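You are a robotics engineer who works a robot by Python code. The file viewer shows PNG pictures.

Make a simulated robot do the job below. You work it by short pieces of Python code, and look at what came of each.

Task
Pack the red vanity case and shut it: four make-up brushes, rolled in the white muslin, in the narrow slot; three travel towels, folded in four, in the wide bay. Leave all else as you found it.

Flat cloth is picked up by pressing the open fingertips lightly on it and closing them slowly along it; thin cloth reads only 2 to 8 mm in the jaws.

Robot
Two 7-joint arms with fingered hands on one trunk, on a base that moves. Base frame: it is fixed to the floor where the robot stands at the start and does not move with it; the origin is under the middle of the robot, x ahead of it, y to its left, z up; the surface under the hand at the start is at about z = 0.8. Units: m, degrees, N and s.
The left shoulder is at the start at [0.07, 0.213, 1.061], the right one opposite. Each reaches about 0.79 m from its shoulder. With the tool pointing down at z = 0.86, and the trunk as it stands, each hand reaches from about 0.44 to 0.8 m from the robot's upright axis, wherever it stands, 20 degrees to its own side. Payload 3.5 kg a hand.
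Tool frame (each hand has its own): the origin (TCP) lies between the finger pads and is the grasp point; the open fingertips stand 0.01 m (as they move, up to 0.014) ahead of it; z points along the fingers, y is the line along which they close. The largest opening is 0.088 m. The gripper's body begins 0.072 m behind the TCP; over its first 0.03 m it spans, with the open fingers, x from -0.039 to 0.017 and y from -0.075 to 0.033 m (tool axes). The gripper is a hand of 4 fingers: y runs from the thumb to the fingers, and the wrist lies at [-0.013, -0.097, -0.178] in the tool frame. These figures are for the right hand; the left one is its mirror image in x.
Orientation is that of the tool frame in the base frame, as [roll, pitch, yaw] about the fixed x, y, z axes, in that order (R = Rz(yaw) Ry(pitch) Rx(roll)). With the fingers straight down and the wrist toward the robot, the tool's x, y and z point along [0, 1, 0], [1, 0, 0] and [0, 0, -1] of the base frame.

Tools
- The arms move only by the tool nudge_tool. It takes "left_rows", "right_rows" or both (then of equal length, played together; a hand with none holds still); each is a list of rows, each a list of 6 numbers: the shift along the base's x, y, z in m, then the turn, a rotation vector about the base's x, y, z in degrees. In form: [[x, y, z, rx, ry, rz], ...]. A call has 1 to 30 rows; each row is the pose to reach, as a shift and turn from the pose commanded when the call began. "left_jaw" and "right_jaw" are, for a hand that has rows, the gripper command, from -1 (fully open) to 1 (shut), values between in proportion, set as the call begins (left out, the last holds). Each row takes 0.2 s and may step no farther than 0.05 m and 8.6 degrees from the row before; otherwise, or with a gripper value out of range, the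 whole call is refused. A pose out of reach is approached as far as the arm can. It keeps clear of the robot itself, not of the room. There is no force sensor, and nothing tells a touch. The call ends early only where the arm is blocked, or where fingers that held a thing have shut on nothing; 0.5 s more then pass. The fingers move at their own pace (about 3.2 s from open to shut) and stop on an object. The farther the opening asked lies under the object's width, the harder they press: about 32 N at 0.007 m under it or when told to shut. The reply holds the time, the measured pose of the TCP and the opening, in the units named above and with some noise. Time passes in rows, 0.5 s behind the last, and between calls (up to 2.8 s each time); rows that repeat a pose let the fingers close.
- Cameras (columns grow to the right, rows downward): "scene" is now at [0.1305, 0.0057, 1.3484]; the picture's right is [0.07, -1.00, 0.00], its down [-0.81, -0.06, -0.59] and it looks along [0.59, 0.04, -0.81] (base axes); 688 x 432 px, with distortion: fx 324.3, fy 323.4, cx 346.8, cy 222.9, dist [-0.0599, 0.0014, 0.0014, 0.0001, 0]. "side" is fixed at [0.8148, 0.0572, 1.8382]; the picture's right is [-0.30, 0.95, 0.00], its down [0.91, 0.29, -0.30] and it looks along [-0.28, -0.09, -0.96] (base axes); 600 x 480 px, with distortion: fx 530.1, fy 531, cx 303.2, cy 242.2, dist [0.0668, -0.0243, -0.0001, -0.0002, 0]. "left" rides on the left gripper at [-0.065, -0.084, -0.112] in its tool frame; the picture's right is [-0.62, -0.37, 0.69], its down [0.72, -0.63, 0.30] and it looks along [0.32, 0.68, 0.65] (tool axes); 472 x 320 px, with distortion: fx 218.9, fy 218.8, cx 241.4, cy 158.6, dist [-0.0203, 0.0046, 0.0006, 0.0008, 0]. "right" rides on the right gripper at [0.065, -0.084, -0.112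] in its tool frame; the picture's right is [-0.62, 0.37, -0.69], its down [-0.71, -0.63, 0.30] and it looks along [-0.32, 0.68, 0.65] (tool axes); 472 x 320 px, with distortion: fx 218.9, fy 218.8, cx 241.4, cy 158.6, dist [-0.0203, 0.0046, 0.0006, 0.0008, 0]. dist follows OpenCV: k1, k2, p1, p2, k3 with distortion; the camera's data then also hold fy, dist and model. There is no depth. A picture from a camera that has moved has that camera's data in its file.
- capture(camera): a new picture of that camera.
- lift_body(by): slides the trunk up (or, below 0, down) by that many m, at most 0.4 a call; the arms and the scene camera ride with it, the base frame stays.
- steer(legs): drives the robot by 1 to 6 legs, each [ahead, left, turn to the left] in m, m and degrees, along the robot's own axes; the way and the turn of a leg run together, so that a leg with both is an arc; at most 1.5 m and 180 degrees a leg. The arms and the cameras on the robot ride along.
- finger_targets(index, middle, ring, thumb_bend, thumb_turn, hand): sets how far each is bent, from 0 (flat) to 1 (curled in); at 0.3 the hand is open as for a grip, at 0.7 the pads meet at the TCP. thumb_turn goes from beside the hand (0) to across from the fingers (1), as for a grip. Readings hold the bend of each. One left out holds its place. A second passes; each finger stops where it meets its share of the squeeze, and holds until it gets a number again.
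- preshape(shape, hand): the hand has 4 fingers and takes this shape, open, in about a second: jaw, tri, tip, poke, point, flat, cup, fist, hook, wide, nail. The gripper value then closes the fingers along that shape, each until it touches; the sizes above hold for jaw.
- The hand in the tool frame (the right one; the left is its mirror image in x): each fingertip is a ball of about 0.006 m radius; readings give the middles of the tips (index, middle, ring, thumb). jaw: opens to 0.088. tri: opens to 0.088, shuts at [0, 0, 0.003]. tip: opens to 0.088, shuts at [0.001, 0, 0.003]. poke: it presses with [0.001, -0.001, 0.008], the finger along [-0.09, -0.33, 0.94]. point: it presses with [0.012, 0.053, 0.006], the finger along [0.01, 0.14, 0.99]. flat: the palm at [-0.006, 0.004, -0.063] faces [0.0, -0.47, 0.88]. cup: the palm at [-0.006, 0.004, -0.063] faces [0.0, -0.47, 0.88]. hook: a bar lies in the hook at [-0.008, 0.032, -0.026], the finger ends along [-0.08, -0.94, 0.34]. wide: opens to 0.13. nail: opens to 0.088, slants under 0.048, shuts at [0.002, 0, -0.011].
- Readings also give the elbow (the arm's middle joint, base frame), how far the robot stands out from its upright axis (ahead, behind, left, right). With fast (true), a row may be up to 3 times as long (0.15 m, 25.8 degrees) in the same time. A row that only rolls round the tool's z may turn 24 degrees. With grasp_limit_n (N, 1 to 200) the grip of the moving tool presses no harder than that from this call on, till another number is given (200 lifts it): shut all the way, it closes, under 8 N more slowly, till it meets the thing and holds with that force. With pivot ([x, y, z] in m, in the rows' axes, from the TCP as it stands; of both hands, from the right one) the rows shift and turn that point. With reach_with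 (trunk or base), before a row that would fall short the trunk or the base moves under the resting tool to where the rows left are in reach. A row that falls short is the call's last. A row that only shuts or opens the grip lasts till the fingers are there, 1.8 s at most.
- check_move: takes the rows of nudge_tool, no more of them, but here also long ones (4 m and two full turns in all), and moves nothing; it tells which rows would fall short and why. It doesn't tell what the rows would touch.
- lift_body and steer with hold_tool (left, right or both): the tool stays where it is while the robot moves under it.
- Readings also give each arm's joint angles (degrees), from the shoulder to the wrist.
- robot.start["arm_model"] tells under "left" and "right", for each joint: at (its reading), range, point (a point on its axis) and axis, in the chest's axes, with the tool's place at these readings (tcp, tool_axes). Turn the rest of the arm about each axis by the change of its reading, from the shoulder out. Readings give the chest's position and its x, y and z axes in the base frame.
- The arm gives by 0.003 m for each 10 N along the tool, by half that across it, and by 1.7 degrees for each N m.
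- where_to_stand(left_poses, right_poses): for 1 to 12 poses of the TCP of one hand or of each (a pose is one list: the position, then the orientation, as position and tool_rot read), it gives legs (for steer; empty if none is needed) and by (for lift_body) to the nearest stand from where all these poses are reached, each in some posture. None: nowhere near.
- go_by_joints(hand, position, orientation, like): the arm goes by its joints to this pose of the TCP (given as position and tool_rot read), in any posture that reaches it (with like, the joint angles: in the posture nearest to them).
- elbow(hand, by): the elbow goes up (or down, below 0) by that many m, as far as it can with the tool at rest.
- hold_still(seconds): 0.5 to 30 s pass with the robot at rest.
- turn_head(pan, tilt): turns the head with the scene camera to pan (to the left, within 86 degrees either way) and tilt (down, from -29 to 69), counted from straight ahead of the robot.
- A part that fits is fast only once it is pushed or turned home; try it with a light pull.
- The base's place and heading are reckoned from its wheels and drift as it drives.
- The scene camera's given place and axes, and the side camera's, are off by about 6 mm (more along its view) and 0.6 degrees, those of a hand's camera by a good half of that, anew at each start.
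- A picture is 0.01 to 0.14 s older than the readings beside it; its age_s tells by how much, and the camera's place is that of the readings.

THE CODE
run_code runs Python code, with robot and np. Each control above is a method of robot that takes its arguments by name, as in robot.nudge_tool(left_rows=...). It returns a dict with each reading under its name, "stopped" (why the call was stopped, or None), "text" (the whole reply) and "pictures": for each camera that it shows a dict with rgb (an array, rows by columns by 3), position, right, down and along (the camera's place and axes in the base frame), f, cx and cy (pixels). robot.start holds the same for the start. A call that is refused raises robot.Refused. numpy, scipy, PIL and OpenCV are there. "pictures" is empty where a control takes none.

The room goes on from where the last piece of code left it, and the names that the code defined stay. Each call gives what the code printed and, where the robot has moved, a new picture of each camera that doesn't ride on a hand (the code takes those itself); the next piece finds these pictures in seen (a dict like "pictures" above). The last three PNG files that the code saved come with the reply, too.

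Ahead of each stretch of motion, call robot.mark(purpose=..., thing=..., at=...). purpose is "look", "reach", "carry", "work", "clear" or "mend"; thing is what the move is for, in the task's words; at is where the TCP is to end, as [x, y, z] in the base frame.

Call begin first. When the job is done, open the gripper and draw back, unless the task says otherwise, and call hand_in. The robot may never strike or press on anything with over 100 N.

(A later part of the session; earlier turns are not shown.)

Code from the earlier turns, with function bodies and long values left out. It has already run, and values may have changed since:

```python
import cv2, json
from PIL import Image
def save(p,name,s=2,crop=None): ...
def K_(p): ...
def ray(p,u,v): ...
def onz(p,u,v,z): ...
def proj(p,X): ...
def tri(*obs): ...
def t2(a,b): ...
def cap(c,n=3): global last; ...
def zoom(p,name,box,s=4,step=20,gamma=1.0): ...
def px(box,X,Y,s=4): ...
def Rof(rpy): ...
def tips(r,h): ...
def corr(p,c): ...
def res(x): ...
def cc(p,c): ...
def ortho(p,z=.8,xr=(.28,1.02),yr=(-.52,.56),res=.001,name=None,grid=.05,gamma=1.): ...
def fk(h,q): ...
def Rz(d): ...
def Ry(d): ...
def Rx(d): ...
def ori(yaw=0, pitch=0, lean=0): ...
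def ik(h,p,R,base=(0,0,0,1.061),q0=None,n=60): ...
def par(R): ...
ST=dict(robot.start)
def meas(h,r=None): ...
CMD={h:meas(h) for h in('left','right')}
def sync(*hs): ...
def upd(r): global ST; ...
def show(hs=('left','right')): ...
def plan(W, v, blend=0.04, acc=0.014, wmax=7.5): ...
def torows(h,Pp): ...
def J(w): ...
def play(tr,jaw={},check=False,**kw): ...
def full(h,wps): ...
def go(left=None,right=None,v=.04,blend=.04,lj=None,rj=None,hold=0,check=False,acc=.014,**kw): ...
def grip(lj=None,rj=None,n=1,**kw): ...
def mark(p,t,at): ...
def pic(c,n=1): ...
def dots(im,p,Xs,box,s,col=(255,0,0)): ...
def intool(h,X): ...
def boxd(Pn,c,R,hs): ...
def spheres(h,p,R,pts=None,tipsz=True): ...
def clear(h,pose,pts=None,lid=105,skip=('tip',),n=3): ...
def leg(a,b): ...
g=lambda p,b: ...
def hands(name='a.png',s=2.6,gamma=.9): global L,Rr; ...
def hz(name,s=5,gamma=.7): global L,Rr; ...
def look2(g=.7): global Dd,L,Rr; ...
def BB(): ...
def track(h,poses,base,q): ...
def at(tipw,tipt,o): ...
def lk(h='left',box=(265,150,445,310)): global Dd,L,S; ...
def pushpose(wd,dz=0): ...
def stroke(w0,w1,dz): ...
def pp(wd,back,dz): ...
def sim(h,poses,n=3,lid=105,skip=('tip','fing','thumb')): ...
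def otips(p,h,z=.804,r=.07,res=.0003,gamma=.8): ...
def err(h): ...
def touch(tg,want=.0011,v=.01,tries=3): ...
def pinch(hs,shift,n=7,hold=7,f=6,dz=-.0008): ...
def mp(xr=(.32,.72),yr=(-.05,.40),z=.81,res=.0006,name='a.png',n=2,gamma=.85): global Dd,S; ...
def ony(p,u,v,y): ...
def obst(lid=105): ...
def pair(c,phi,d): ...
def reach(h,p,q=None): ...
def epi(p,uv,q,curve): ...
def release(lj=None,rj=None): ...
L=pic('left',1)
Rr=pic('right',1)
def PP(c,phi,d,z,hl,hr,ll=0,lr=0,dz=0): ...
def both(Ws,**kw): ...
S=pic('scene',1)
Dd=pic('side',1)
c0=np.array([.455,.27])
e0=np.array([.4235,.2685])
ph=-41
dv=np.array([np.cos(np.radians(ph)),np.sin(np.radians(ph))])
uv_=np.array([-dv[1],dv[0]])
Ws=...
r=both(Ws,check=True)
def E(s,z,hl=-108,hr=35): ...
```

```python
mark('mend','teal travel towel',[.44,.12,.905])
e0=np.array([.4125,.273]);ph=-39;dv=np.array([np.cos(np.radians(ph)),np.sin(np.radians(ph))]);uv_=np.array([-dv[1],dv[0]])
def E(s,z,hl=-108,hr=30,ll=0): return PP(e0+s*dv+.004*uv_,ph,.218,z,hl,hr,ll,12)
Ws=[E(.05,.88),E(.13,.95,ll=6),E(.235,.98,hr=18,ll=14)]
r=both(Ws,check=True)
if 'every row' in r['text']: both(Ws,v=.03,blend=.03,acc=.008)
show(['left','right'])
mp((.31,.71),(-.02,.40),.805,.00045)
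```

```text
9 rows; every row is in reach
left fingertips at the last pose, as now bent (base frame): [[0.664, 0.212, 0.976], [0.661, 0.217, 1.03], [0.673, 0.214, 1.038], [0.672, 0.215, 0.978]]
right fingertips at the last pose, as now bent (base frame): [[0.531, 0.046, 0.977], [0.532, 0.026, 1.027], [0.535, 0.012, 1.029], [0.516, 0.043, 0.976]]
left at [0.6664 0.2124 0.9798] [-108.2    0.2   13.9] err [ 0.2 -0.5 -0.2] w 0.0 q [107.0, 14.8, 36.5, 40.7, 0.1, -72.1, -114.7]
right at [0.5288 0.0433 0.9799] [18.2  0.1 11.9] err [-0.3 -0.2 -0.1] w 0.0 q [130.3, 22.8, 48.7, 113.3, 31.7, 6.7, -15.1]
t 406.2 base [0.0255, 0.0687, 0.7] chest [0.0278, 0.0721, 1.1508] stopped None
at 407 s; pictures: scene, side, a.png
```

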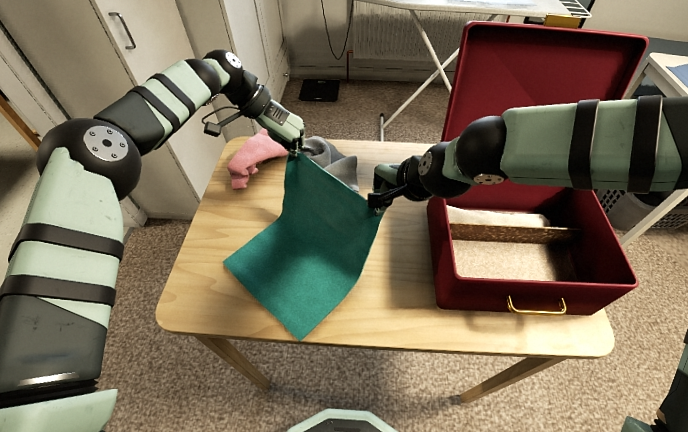

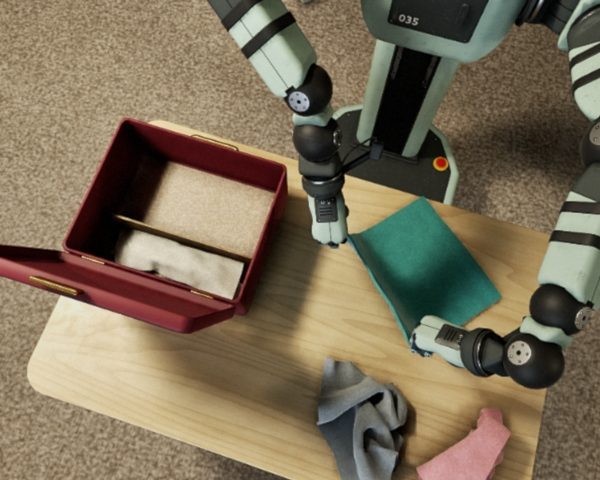

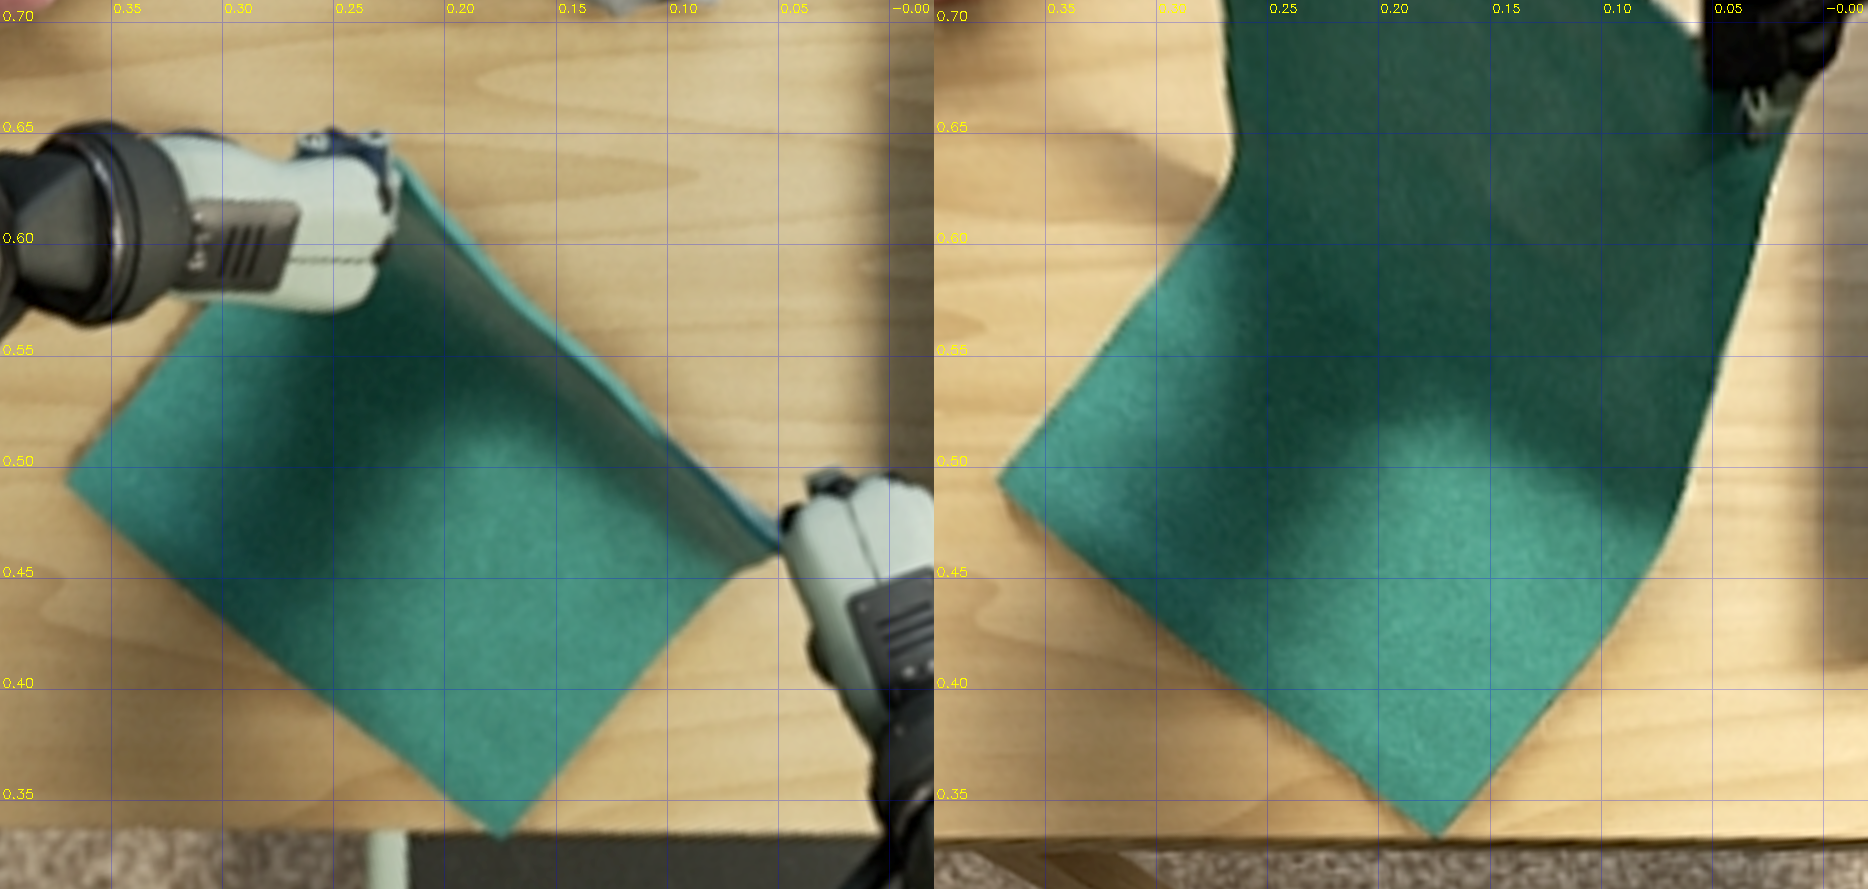

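```python
mark('work','teal travel towel',E(.013,.825)[1][:3])
both([E(.185,.965,hr=22,ll=10),E(.11,.908,hr=28,ll=4)],v=.025,blend=.025,acc=.008)
show(['left','right'])
def frame(p,z,e0,dv,sr=(-.04,.24),ur=(-.17,.17),res=.0004,gamma=.8):
    uv_=np.array([-dv[1],dv[0]]);ss=np.arange(sr[1],sr[0],-res);us=np.arange(ur[1],ur[0],-res);SS,UU=np.meshgrid(ss,us,indexing='ij')
    Pw=np.c_[e0+SS.reshape(-1,1)*dv+UU.reshape(-1,1)*uv_,np.full(SS.size,z)];q=proj(p,Pw).astype(np.float32)
    im=cv2.remap(p['rgb'],q[:,0].reshape(SS.shape),q[:,1].reshape(SS.shape),cv2.INTER_CUBIC);im=(255*(im/255.)**gamma).astype(np.uint8);ov=im.copy()
    for s in np.arange(np.ceil(sr[0]/.02)*.02,sr[1],.02):
        r=int((sr[1]-s)/res);cv2.line(ov,(0,r),(im.shape[1],r),(0,0,255),1)
        for t in(im,ov):cv2.putText(t,'%.2f'%s,(2,r-2),0,.45,(255,255,0),1)
    for u in np.arange(np.ceil(ur[0]/.04)*.04,ur[1],.04):
        c=int((ur[1]-u)/res);cv2.line(ov,(c,0),(c,im.shape[0]),(0,0,255),1)
        for t in(im,ov):cv2.putText(t,'%.2f'%u,(c+2,12),0,.4,(255,255,0),1)
    return cv2.addWeighted(im,.75,ov,.25,0)
def fv(z=.81,name='a.png'):
    global Dd,S
    Dd=pic('side',2);S=pic('scene',2);Image.fromarray(np.concatenate([frame(Dd,z,e0,dv),frame(S,z,e0,dv)],1)).save(name)
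fv(.815);hands('b.png')
```

```text
left at [0.5685 0.2919 0.9075] [-1.08e+02  1.00e-01  4.10e+00] err [-0.6  0.3 -0.5] w 0.0 q [114.2, 29.3, 28.3, 69.8, 7.9, -62.9, -125.6]
right at [0.4322 0.1221 0.9076] [27.9  0.2 12.2] err [ 0.3 -0.1 -0.4] w 0.0 q [121.0, 9.9, 52.4, 123.0, 30.3, 24.3, -9.2]
t 409.4 base [0.0255, 0.0687, 0.7] chest [0.0277, 0.0729, 1.1518] stopped None
at 409 s; pictures: scene, side, a.png, b.png
```

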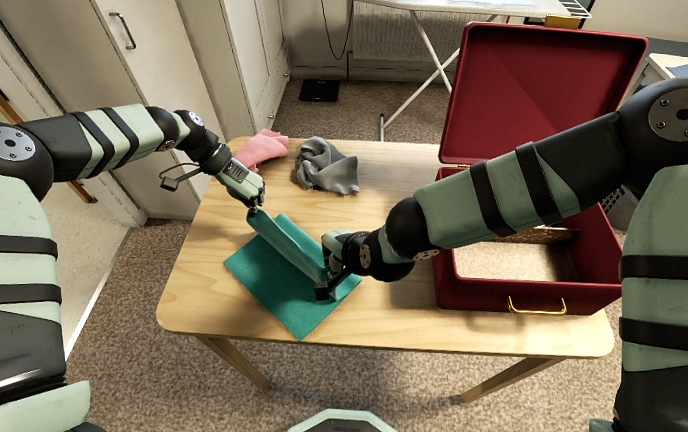

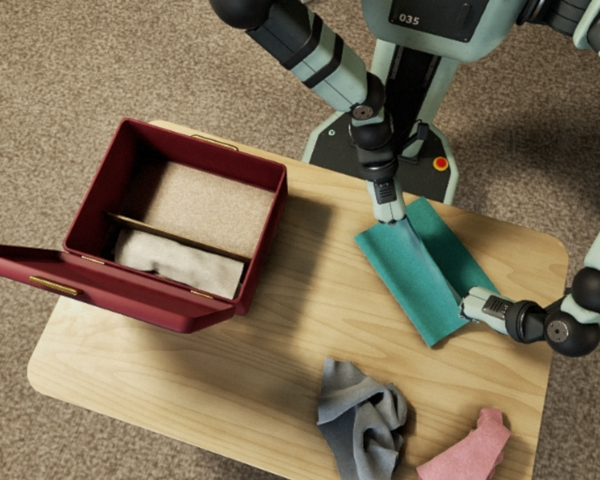

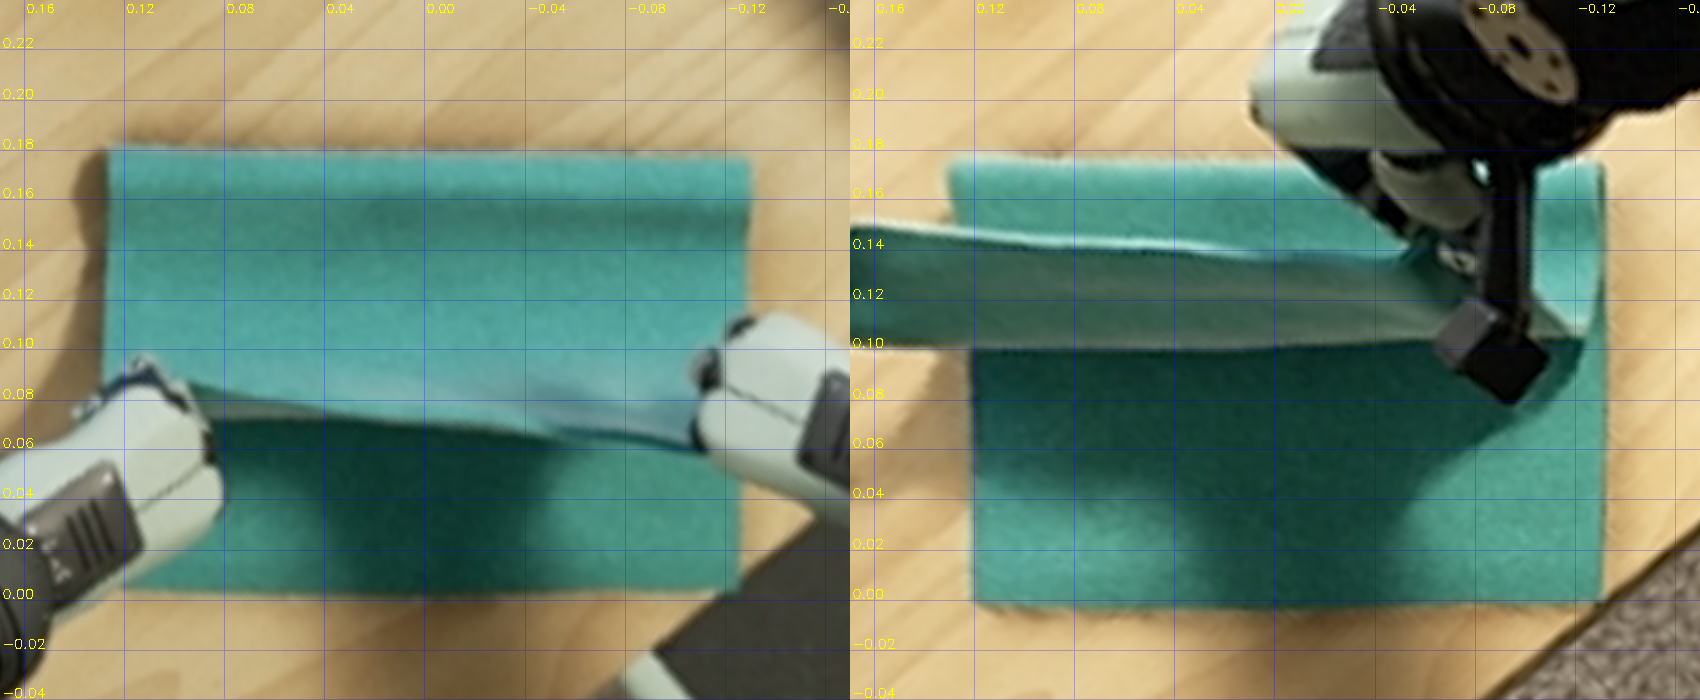

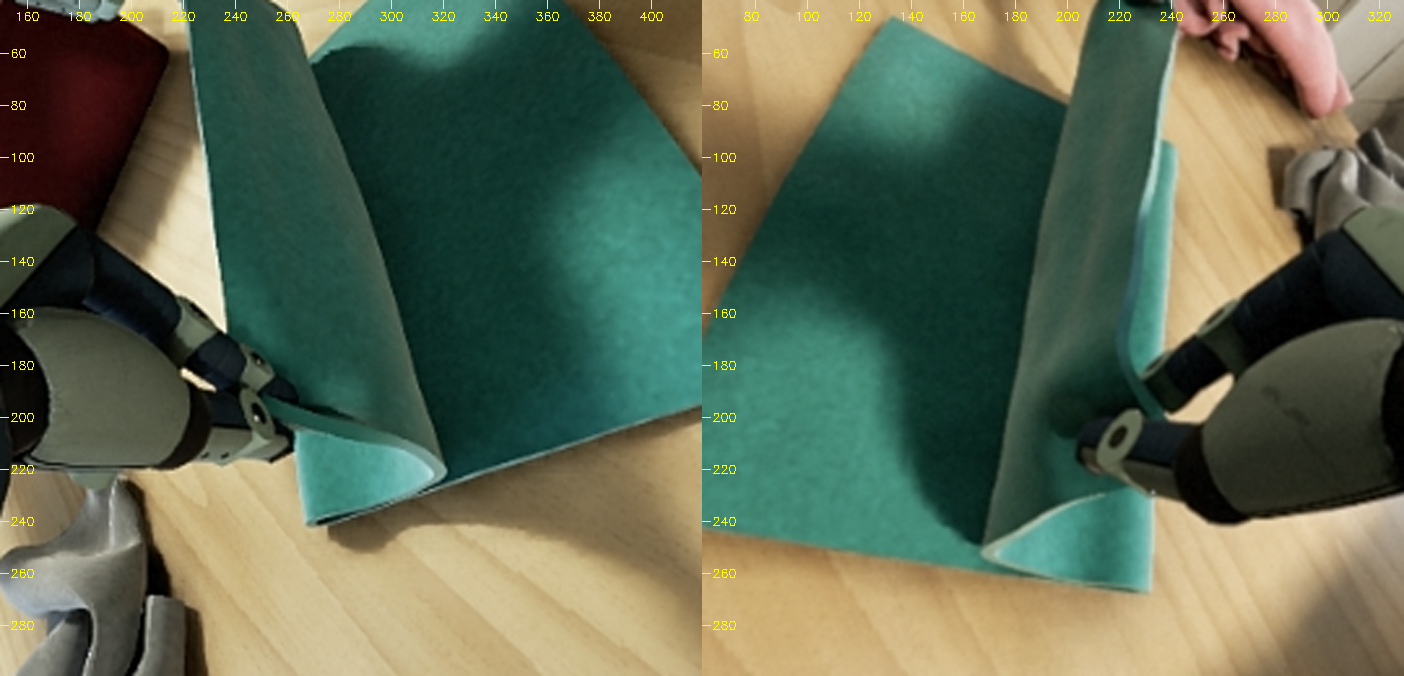

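```python
def onu(p,uvs,u):
    out=[]
    for (a,b),uu in zip(uvs,np.broadcast_to(u,len(uvs))):
        w=np.array(onz(p,a,b,.5));d=w-p['position'];n=np.r_[uv_,0];t=(uu+np.r_[e0,0]@n-p['position']@n)/(d@n);w=p['position']+t*d
        out.append([(w[:2]-e0)@dv,uu,w[2]])
    return np.array(out)
A=onu(L,[(268,240),(285,236),(303,229),(319,220),(313,212),(297,204),(275,197),(255,192)],[.127,.127,.127,.127,.126,.124,.120,.116]);print(A.round(3),np.linalg.norm(np.diff(A,axis=0),axis=1).sum())
A=onu(Rr,[(232,266),(205,263),(185,258),(169,251),(178,244),(197,235),(222,228)],[-.128,-.128,-.128,-.128,-.128,-.127,-.125]);print(A.round(3),np.linalg.norm(np.diff(A,axis=0),axis=1).sum())
```

```text
[[0.185 0.127 0.811]
 [0.166 0.127 0.804]
 [0.138 0.127 0.81 ]
 [0.11  0.127 0.826]
 [0.098 0.126 0.855]
 [0.094 0.124 0.882]
 [0.097 0.12  0.9  ]
 [0.103 0.116 0.912]] 0.1739579923698357
[[ 0.191 -0.128  0.789]
 [ 0.159 -0.128  0.783]
 [ 0.13  -0.128  0.797]
 [ 0.106 -0.128  0.821]
 [ 0.102 -0.128  0.855]
 [ 0.104 -0.127  0.887]
 [ 0.112 -0.125  0.907]] 0.1874374229081749
at 409 s; pictures: none, as the robot has not moved
```

```python
both([E(.06,.86,hr=32),E(.023,.824,hr=35)],v=.02,blend=.02,acc=.008)
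show(['left','right'])
fv(.81);hands('b.png')
```

```text
left at [0.5014 0.3467 0.8241] [-1.08e+02  0.00e+00  1.00e-01] err [-0.1  0.4  0.1] w 0.0 q [110.3, 35.7, 19.4, 77.8, 4.2, -56.6, -132.3]
right at [0.3648 0.1766 0.8237] [35.  -0.1 12. ] err [ 0.5 -0.3 -0.3] w 0.0 q [107.5, -5.5, 49.9, 119.4, 27.6, 38.2, -10.0]
t 411.5 base [0.0255, 0.0687, 0.7] chest [0.0274, 0.0734, 1.1519] stopped None
at 411 s; pictures: scene, side, a.png, b.png
```

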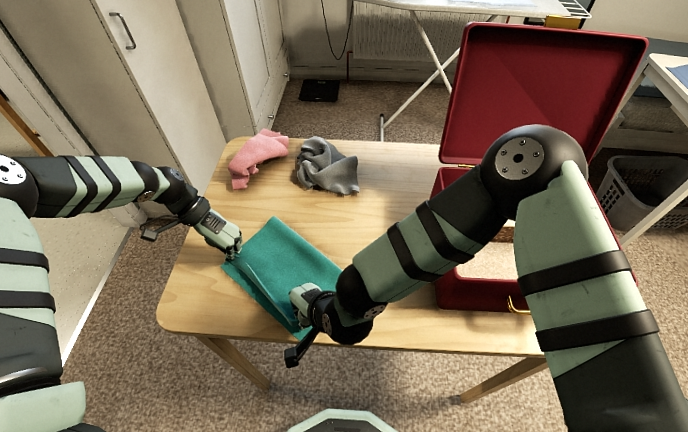

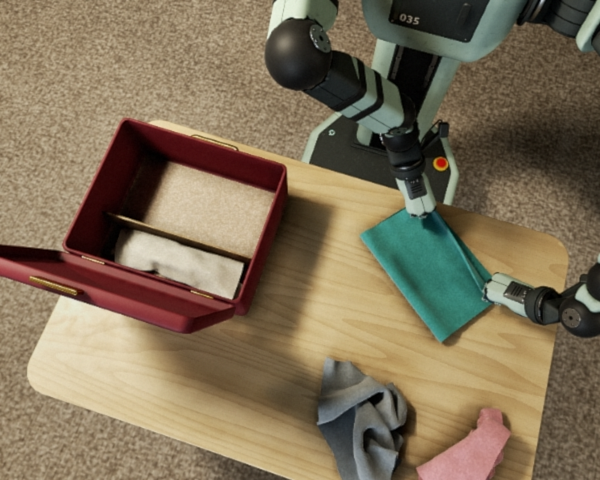

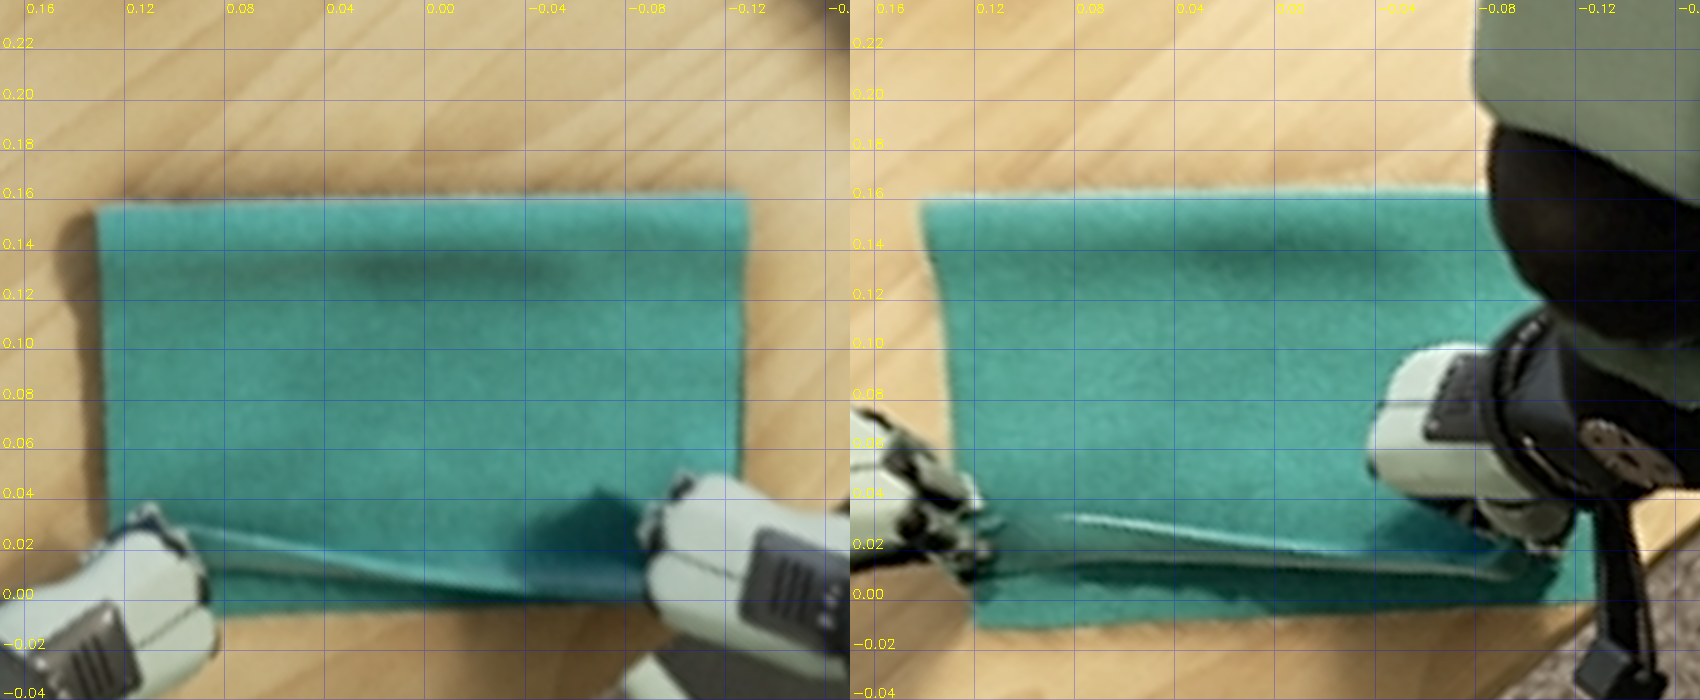

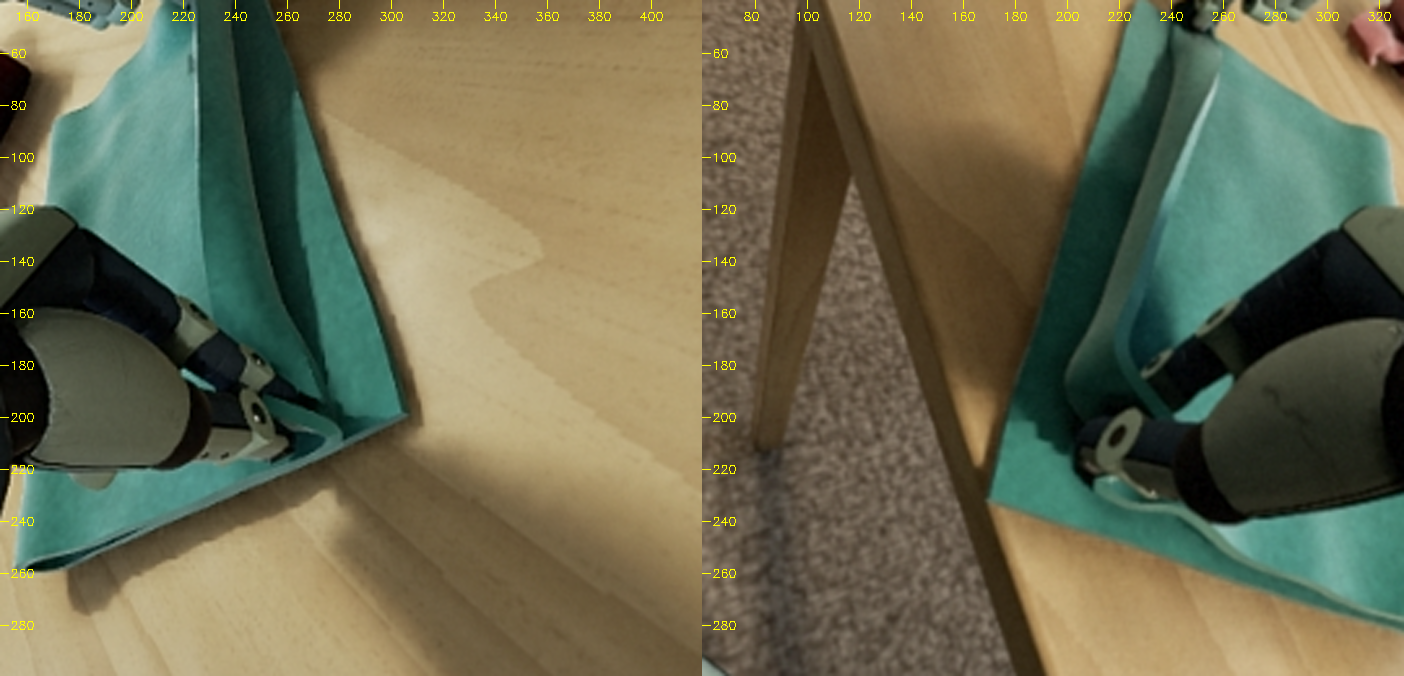

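```python
mark('clear','teal travel towel',[.53,.18,.87])
release(lj=J(.03),rj=J(.035))
def SU(s,u): return list(e0+s*dv+u*uv_)
WL=[SU(-.005,.115)+[.84,-108,0,0],SU(-.02,.11)+[.90,-80,0,-3],SU(-.01,.05)+[.92,0,0,-10],SU(.008,0)+[.875,51,0,-15]]
WR=[SU(-.002,-.108)+[.84,35,0,12],SU(.02,-.11)+[.89,38,0,12],SU(.13,-.05)+[.90,46,0,15],SU(.145,0)+[.875,51,0,15]]
sim('left',WL);r=go(left=WL,right=WR,check=True)
if 'every row' in r['text']: go(left=WL,right=WR,v=.04,blend=.04,acc=.012,lj=J(.056),rj=J(.056))
show(['left','right'])
fv(.81);hands('b.png')
```

```text
left [0.481, 0.366, 0.84, -108.0, 0.0, 0.0] e 0.0002 [115, 38, 15, 82, 5, -57, -135] elb [0.32 0.46 1.23] (0.065, 'table', 'thumb2')
left [0.466, 0.371, 0.9, -80.0, 0.0, -3.0] e 0.0 [133, 52, 15, 98, 15, -44, -115] elb [0.25 0.51 1.26] (0.09, 'table', 'palm')
left [0.436, 0.318, 0.92, 0.0, 0.0, -10.0] e 0.0001 [147, 62, 18, 138, 34, 24, -31] elb [0.19 0.54 1.26] (0.141, 'table', 'palm')
left [0.419, 0.268, 0.875, 51.0, 0.0, -15.0] e 0.0041 [116, 13, 44, 140, 81, 30, 92] elb [0.36 0.33 1.26] (0.108, 'table', 'palm')
27 rows; every row is in reach
left fingertips at the last pose, as now bent (base frame): [[0.434, 0.286, 0.872], [0.403, 0.277, 0.911], [0.389, 0.284, 0.914], [0.405, 0.251, 0.873]]
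right fingertips at the last pose, as now bent (base frame): [[0.54, 0.201, 0.872], [0.537, 0.169, 0.911], [0.546, 0.157, 0.914], [0.51, 0.164, 0.872]]
left at [0.4179 0.2675 0.8748] [ 50.8   0.2 -14.9] err [-0.8 -0.5 -0.2] w 0.0559 q [125.6, -0.5, 31.8, 141.4, 62.8, 28.8, 93.7]
right at [0.5245 0.181  0.8741] [50.9  0.1 15.1] err [-0.7 -0.7 -0.9] w 0.0549 q [106.1, 4.1, 50.0, 84.7, 13.6, -7.4, -44.6]
t 419.0 base [0.0255, 0.0687, 0.7] chest [0.0276, 0.0719, 1.1514] stopped None
at 419 s; pictures: scene, side, a.png, b.png
```

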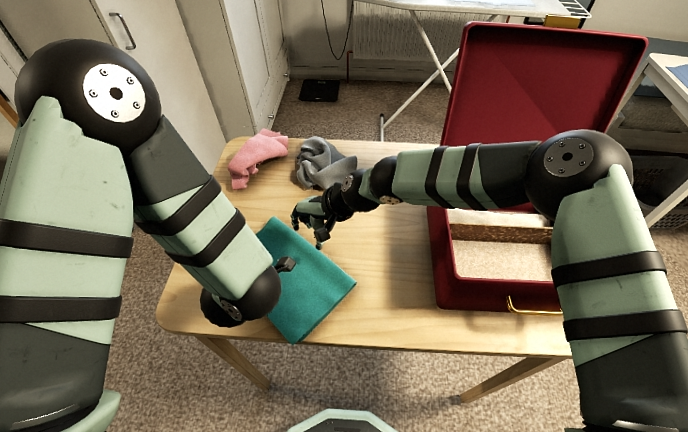

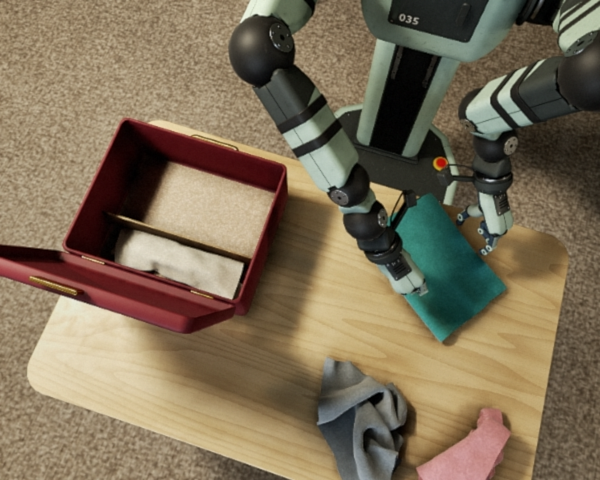

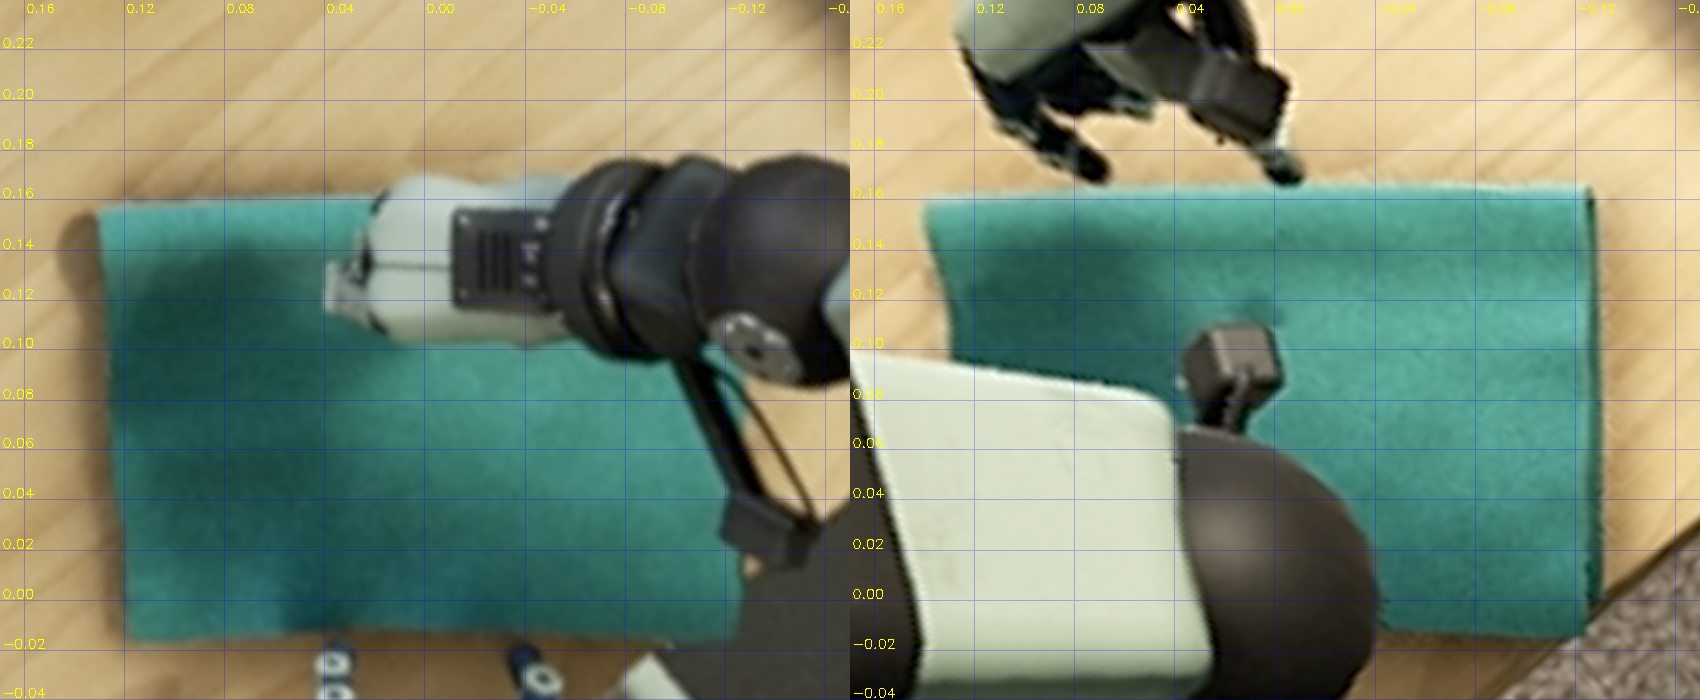

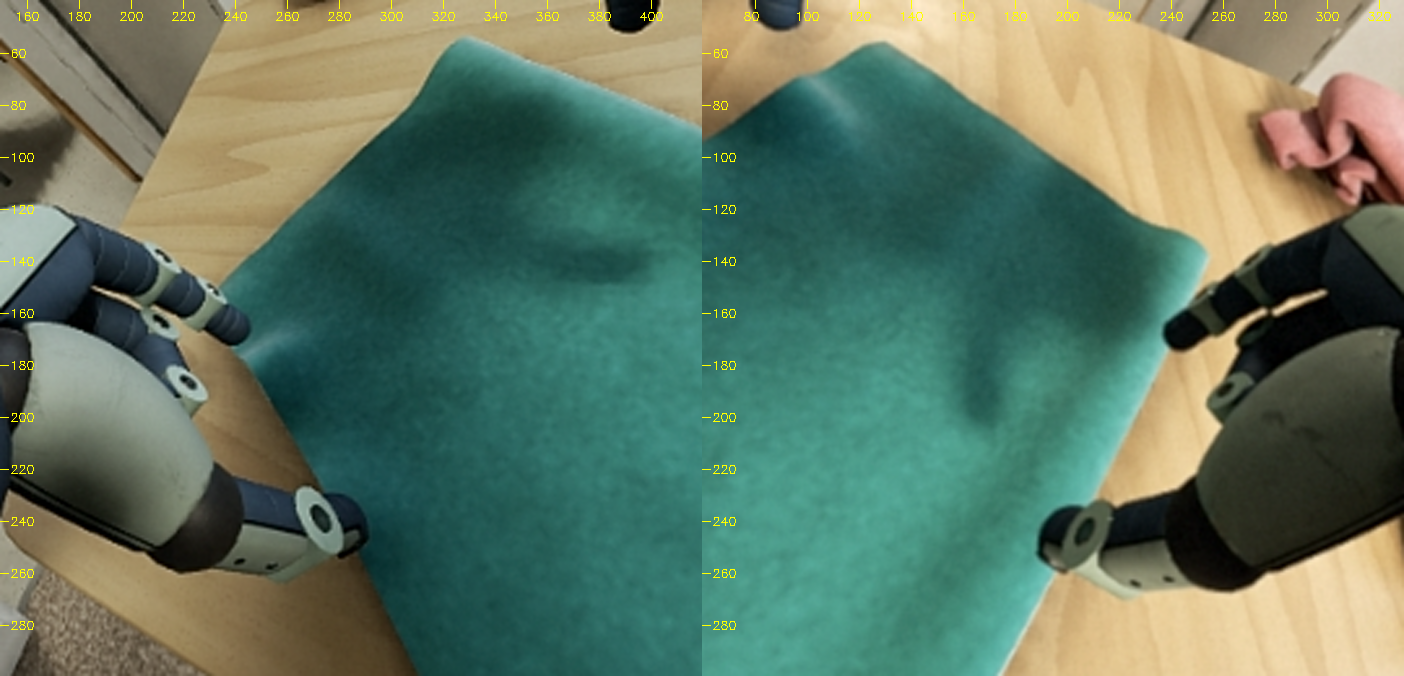

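```python
mark('reach','teal travel towel',SU(.145,.001)+[.816])
go(left=[SU(.010,-.004)+[.835,51,0,-15]],right=[SU(.145,.001)+[.835,51,0,15]],v=.025)
touch({'left':SU(.010,-.004)+[.8155,51,0,-15],'right':SU(.145,.001)+[.8145,51,0,15]},v=.012)
mark('work','teal travel towel',SU(.145,.001)+[.816])
pinch(['left','right'],0.0,n=6,hold=3,f=9,dz=0)
show(['left','right']);print(ST['left_fingertips'],ST['right_fingertips'])
fv(.81);hands('b.png')
```

```text
{'left': (np.float64(0.8169), np.float64(1.4)), 'right': (np.float64(0.8162), np.float64(1.7))}
left at [0.4168 0.2638 0.8169] [ 50.9   0.3 -15. ] err [-1.   0.2  1.4] w 0.0023 q [113.0, -5.6, 26.9, 133.9, 63.2, 35.5, 97.6]
right at [0.5263 0.1824 0.8162] [50.8 -0.2 15.1] err [ 0.5 -0.1  1.7] w 0.0068 q [98.0, 1.5, 46.5, 78.7, 9.2, -5.3, -47.9]
t 425.5 base [0.0255, 0.0687, 0.7] chest [0.0266, 0.072, 1.1514] stopped None
[[-0.004, 0.0045, 0.0046], [0.0071, -0.0022, -0.0492], [0.0213, -0.003, -0.0554], [-0.0013, -0.0141, 0.003]] [[0.0015, 0.0072, 0.0036], [-0.0069, -0.0024, -0.0495], [-0.0207, -0.0026, -0.0555], [0.0011, -0.0133, 0.0018]]
at 426 s; pictures: scene, side, a.png, b.png
```

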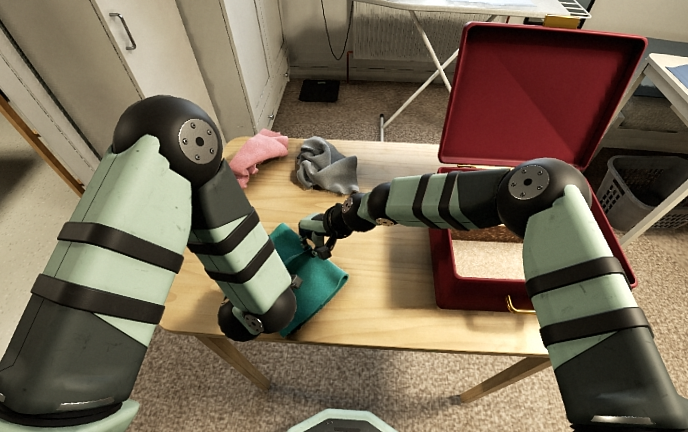

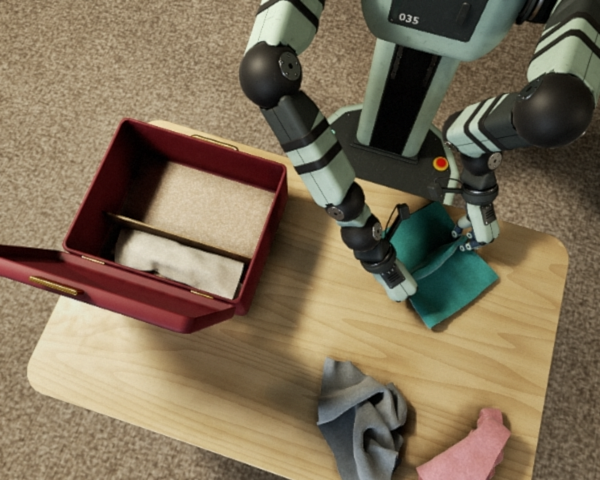

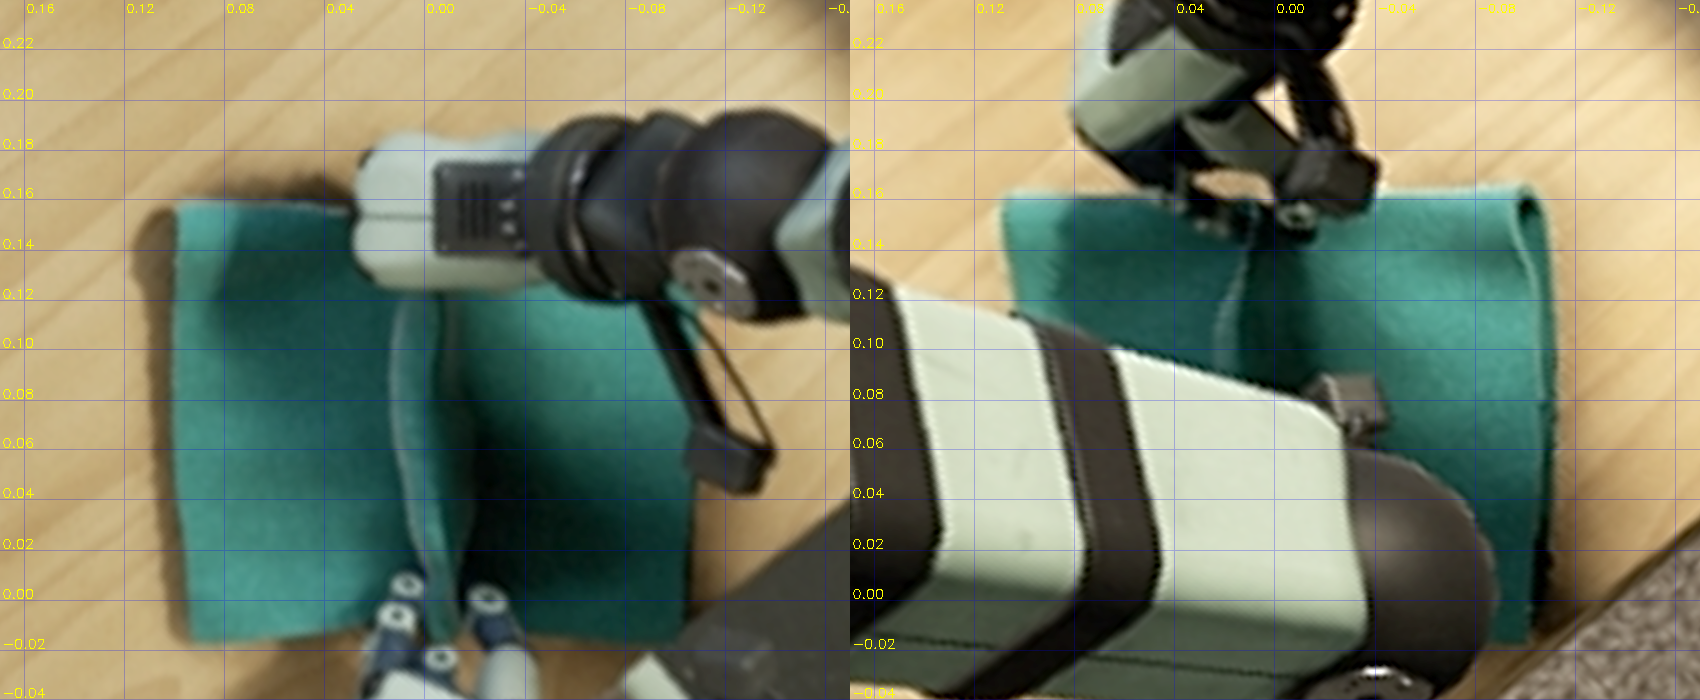

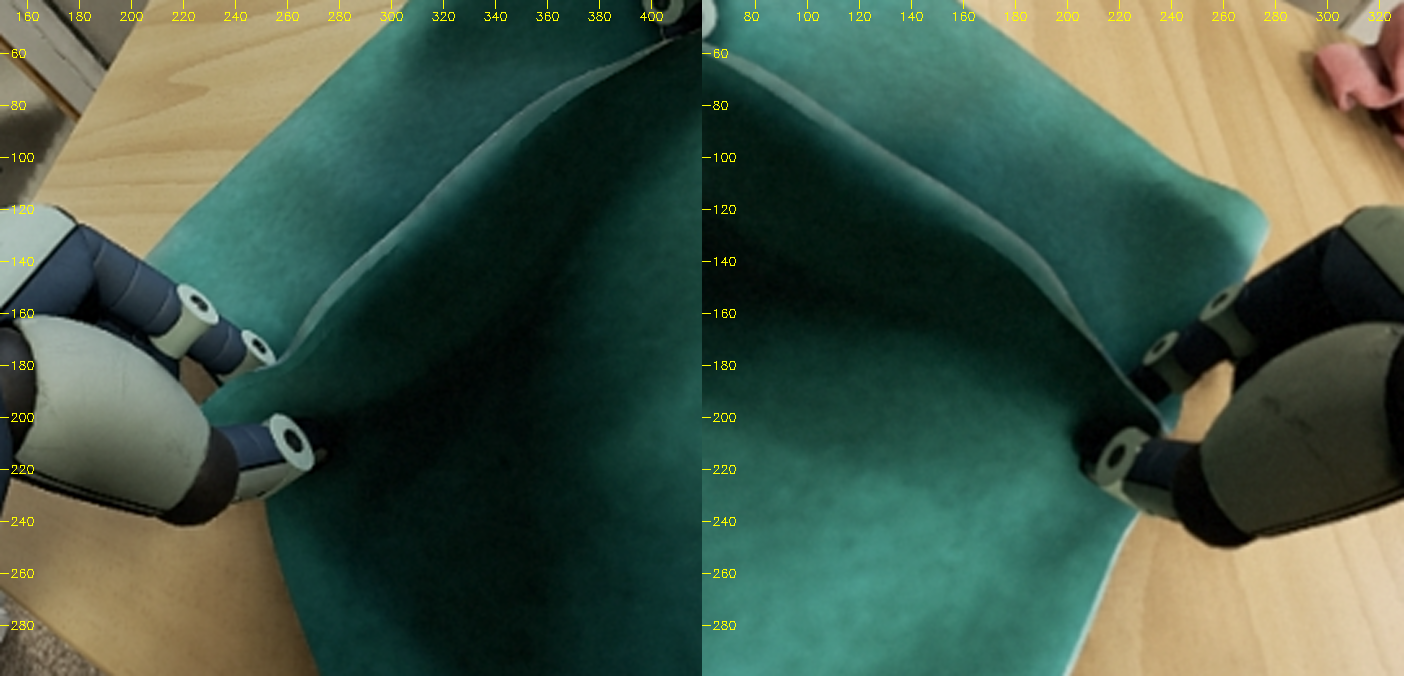

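```python
cm=(CMD['left'][:2]+CMD['right'][:2])/2;D2=.135
def P2(c,z,phi,pit=0,ln=15,toe=0):
    l,r=pair(c,phi,D2);return l+[z,phi-toe,pit,-ln],r+[z,phi+toe,pit,ln]
Ws=[P2(cm,.90,51),P2(cm+[0,-.02],.97,42),P2((.45,.07),1.09,0,15,13,4)]
r=both(Ws,check=True)
mark('carry','teal travel towel',[.53,-.323,.835])
if 'every row' in r['text']: both(Ws,v=.035,blend=.05,acc=.01)
show(['left','right'])
hands('b.png')
S=pic('scene',1);Dd=pic('side',1)
Image.fromarray(np.concatenate([zoom(S,None,(250,120,470,320),4,gamma=.6),zoom(Dd,None,(290,100,490,300),4,gamma=.7)],1)).save('a.png')
BAY=[(.375,1.07,25,13,4),(.385,.995,30,12,5),(.455,.977,30,12,5),(.476,.90,28,11,6),(.527,.838,6,9,8)]
b0=BB()
for by in (-.08,-.14):
  for h in('left','right'):
    q=ST[h+'_joint angles']
    for x,z,pit,ln,toe in BAY:
        p=P2((x,-.256),z,0,pit,ln,toe)[h=='right'];q,e,pts=ik(h,p[:3],ori(*p[3:]),(b0[0],by,b0[2],b0[3]),q,n=100)
        print(by,h,x,z,round(e,4),q.round().astype(int).tolist(),clear(h,np.array(p),pts,105,('tip',),2))
```

```text
14 rows; left hand would fall short: row 4, 5, 6 (row 4: joint 4 at its end (1 is at the shoulder); short by 0.007 m and 1.0 degrees; another posture of the arm reaches the last pose; with reach_with the robot looks for a place from which the rows are in reach)
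left fingertips at the last pose, as now bent (base frame): [[0.453, 0.133, 1.086], [0.461, 0.155, 1.135], [0.462, 0.17, 1.138], [0.435, 0.136, 1.091]]
right fingertips at the last pose, as now bent (base frame): [[0.456, 0.006, 1.084], [0.461, -0.015, 1.135], [0.462, -0.03, 1.138], [0.436, 0.003, 1.092]]
left at [0.4168 0.2638 0.8169] [ 50.9   0.3 -15. ] err [-1.   0.2  1.4] w 0.0023 q [113.0, -5.6, 26.9, 133.9, 63.2, 35.5, 97.6]
right at [0.5263 0.1824 0.8162] [50.8 -0.2 15.1] err [ 0.5 -0.1  1.7] w 0.0068 q [98.0, 1.5, 46.5, 78.7, 9.2, -5.3, -47.9]
t 425.5 base [0.0255, 0.0687, 0.7] chest [0.0266, 0.072, 1.1514] stopped None
-0.08 left 0.375 1.07 0.0 [145, -2, 69, 104, 44, -32, 30] [(0.125, 'front', 'fing'), (0.143, 'lwall', 'fing')]
-0.08 left 0.385 0.995 0.0002 [135, -6, 63, 102, 41, -27, 27] [(0.047, 'front', 'fing'), (0.08, 'lwall', 'fing')]
-0.08 left 0.455 0.977 0.0002 [129, -10, 55, 87, 39, -32, 16] [(0.062, 'front', 'fing'), (0.069, 'lwall', 'fing')]
-0.08 left 0.476 0.9 0.0002 [119, -14, 48, 82, 35, -24, 13] [(0.035, 'front', 'thumb'), (0.043, 'lwall', 'palm')]
-0.08 left 0.527 0.838 0.0 [112, -19, 40, 84, 31, 5, 12] [(-0.001, 'div', 'fing'), (0.015, 'lwall', 'flange')]
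-0.08 right 0.375 1.07 0.0 [168, 58, 37, 128, 66, -33, -21] [(0.125, 'front', 'fing'), (0.143, 'rwall', 'fing')]
-0.08 right 0.385 0.995 0.0 [154, 55, 33, 127, 59, -24, -23] [(0.047, 'front', 'fing'), (0.081, 'rwall', 'fing')]
-0.08 right 0.455 0.977 0.0 [141, 46, 35, 111, 52, -26, -28] [(0.062, 'front', 'fing'), (0.069, 'rwall', 'fing')]
-0.08 right 0.476 0.9 0.0 [128, 44, 33, 107, 43, -16, -31] [(0.035, 'front', 'thumb'), (0.044, 'rwall', 'palm')]
-0.08 right 0.527 0.838 0.0001 [117, 50, 32, 108, 23, 11, -44] [(-0.001, 'div', 'fing'), (0.015, 'rwall', 'flange')]
-0.14 left 0.375 1.07 0.0 [147, 8, 66, 115, 43, -30, 27] [(0.125, 'front', 'fing'), (0.143, 'lwall', 'fing')]
-0.14 left 0.385 0.995 0.0002 [137, 4, 60, 113, 39, -24, 24] [(0.047, 'front', 'fing'), (0.08, 'lwall', 'fing')]
-0.14 left 0.455 0.977 0.0002 [131, 0, 53, 97, 38, -28, 13] [(0.062, 'front', 'fing'), (0.069, 'lwall', 'fing')]
-0.14 left 0.476 0.9 0.0002 [121, -4, 47, 92, 34, -19, 9] [(0.035, 'front', 'thumb'), (0.043, 'lwall', 'palm')]
-0.14 left 0.527 0.838 0.0 [114, -8, 40, 94, 29, 11, 7] [(-0.001, 'div', 'fing'), (0.015, 'lwall', 'flange')]
-0.14 right 0.375 1.07 0.0001 [162, 49, 44, 131, 58, -32, -7] [(0.125, 'front', 'fing'), (0.143, 'rwall', 'fing')]
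-0.14 right 0.385 0.995 0.0002 [148, 46, 40, 130, 52, -23, -10] [(0.047, 'front', 'fing'), (0.081, 'rwall', 'fing')]
-0.14 right 0.455 0.977 0.0001 [138, 39, 40, 113, 48, -24, -17] [(0.062, 'front', 'fing'), (0.069, 'rwall', 'fing')]
-0.14 right 0.476 0.9 0.0002 [126, 36, 37, 109, 41, -14, -21] [(0.035, 'front', 'thumb'), (0.044, 'rwall', 'palm')]
-0.14 right 0.527 0.838 0.0001 [115, 40, 35, 110, 24, 16, -33] [(-0.001, 'div', 'fing'), (0.015, 'rwall', 'flange')]
at 426 s; pictures: scene, side, b.png, a.png
```

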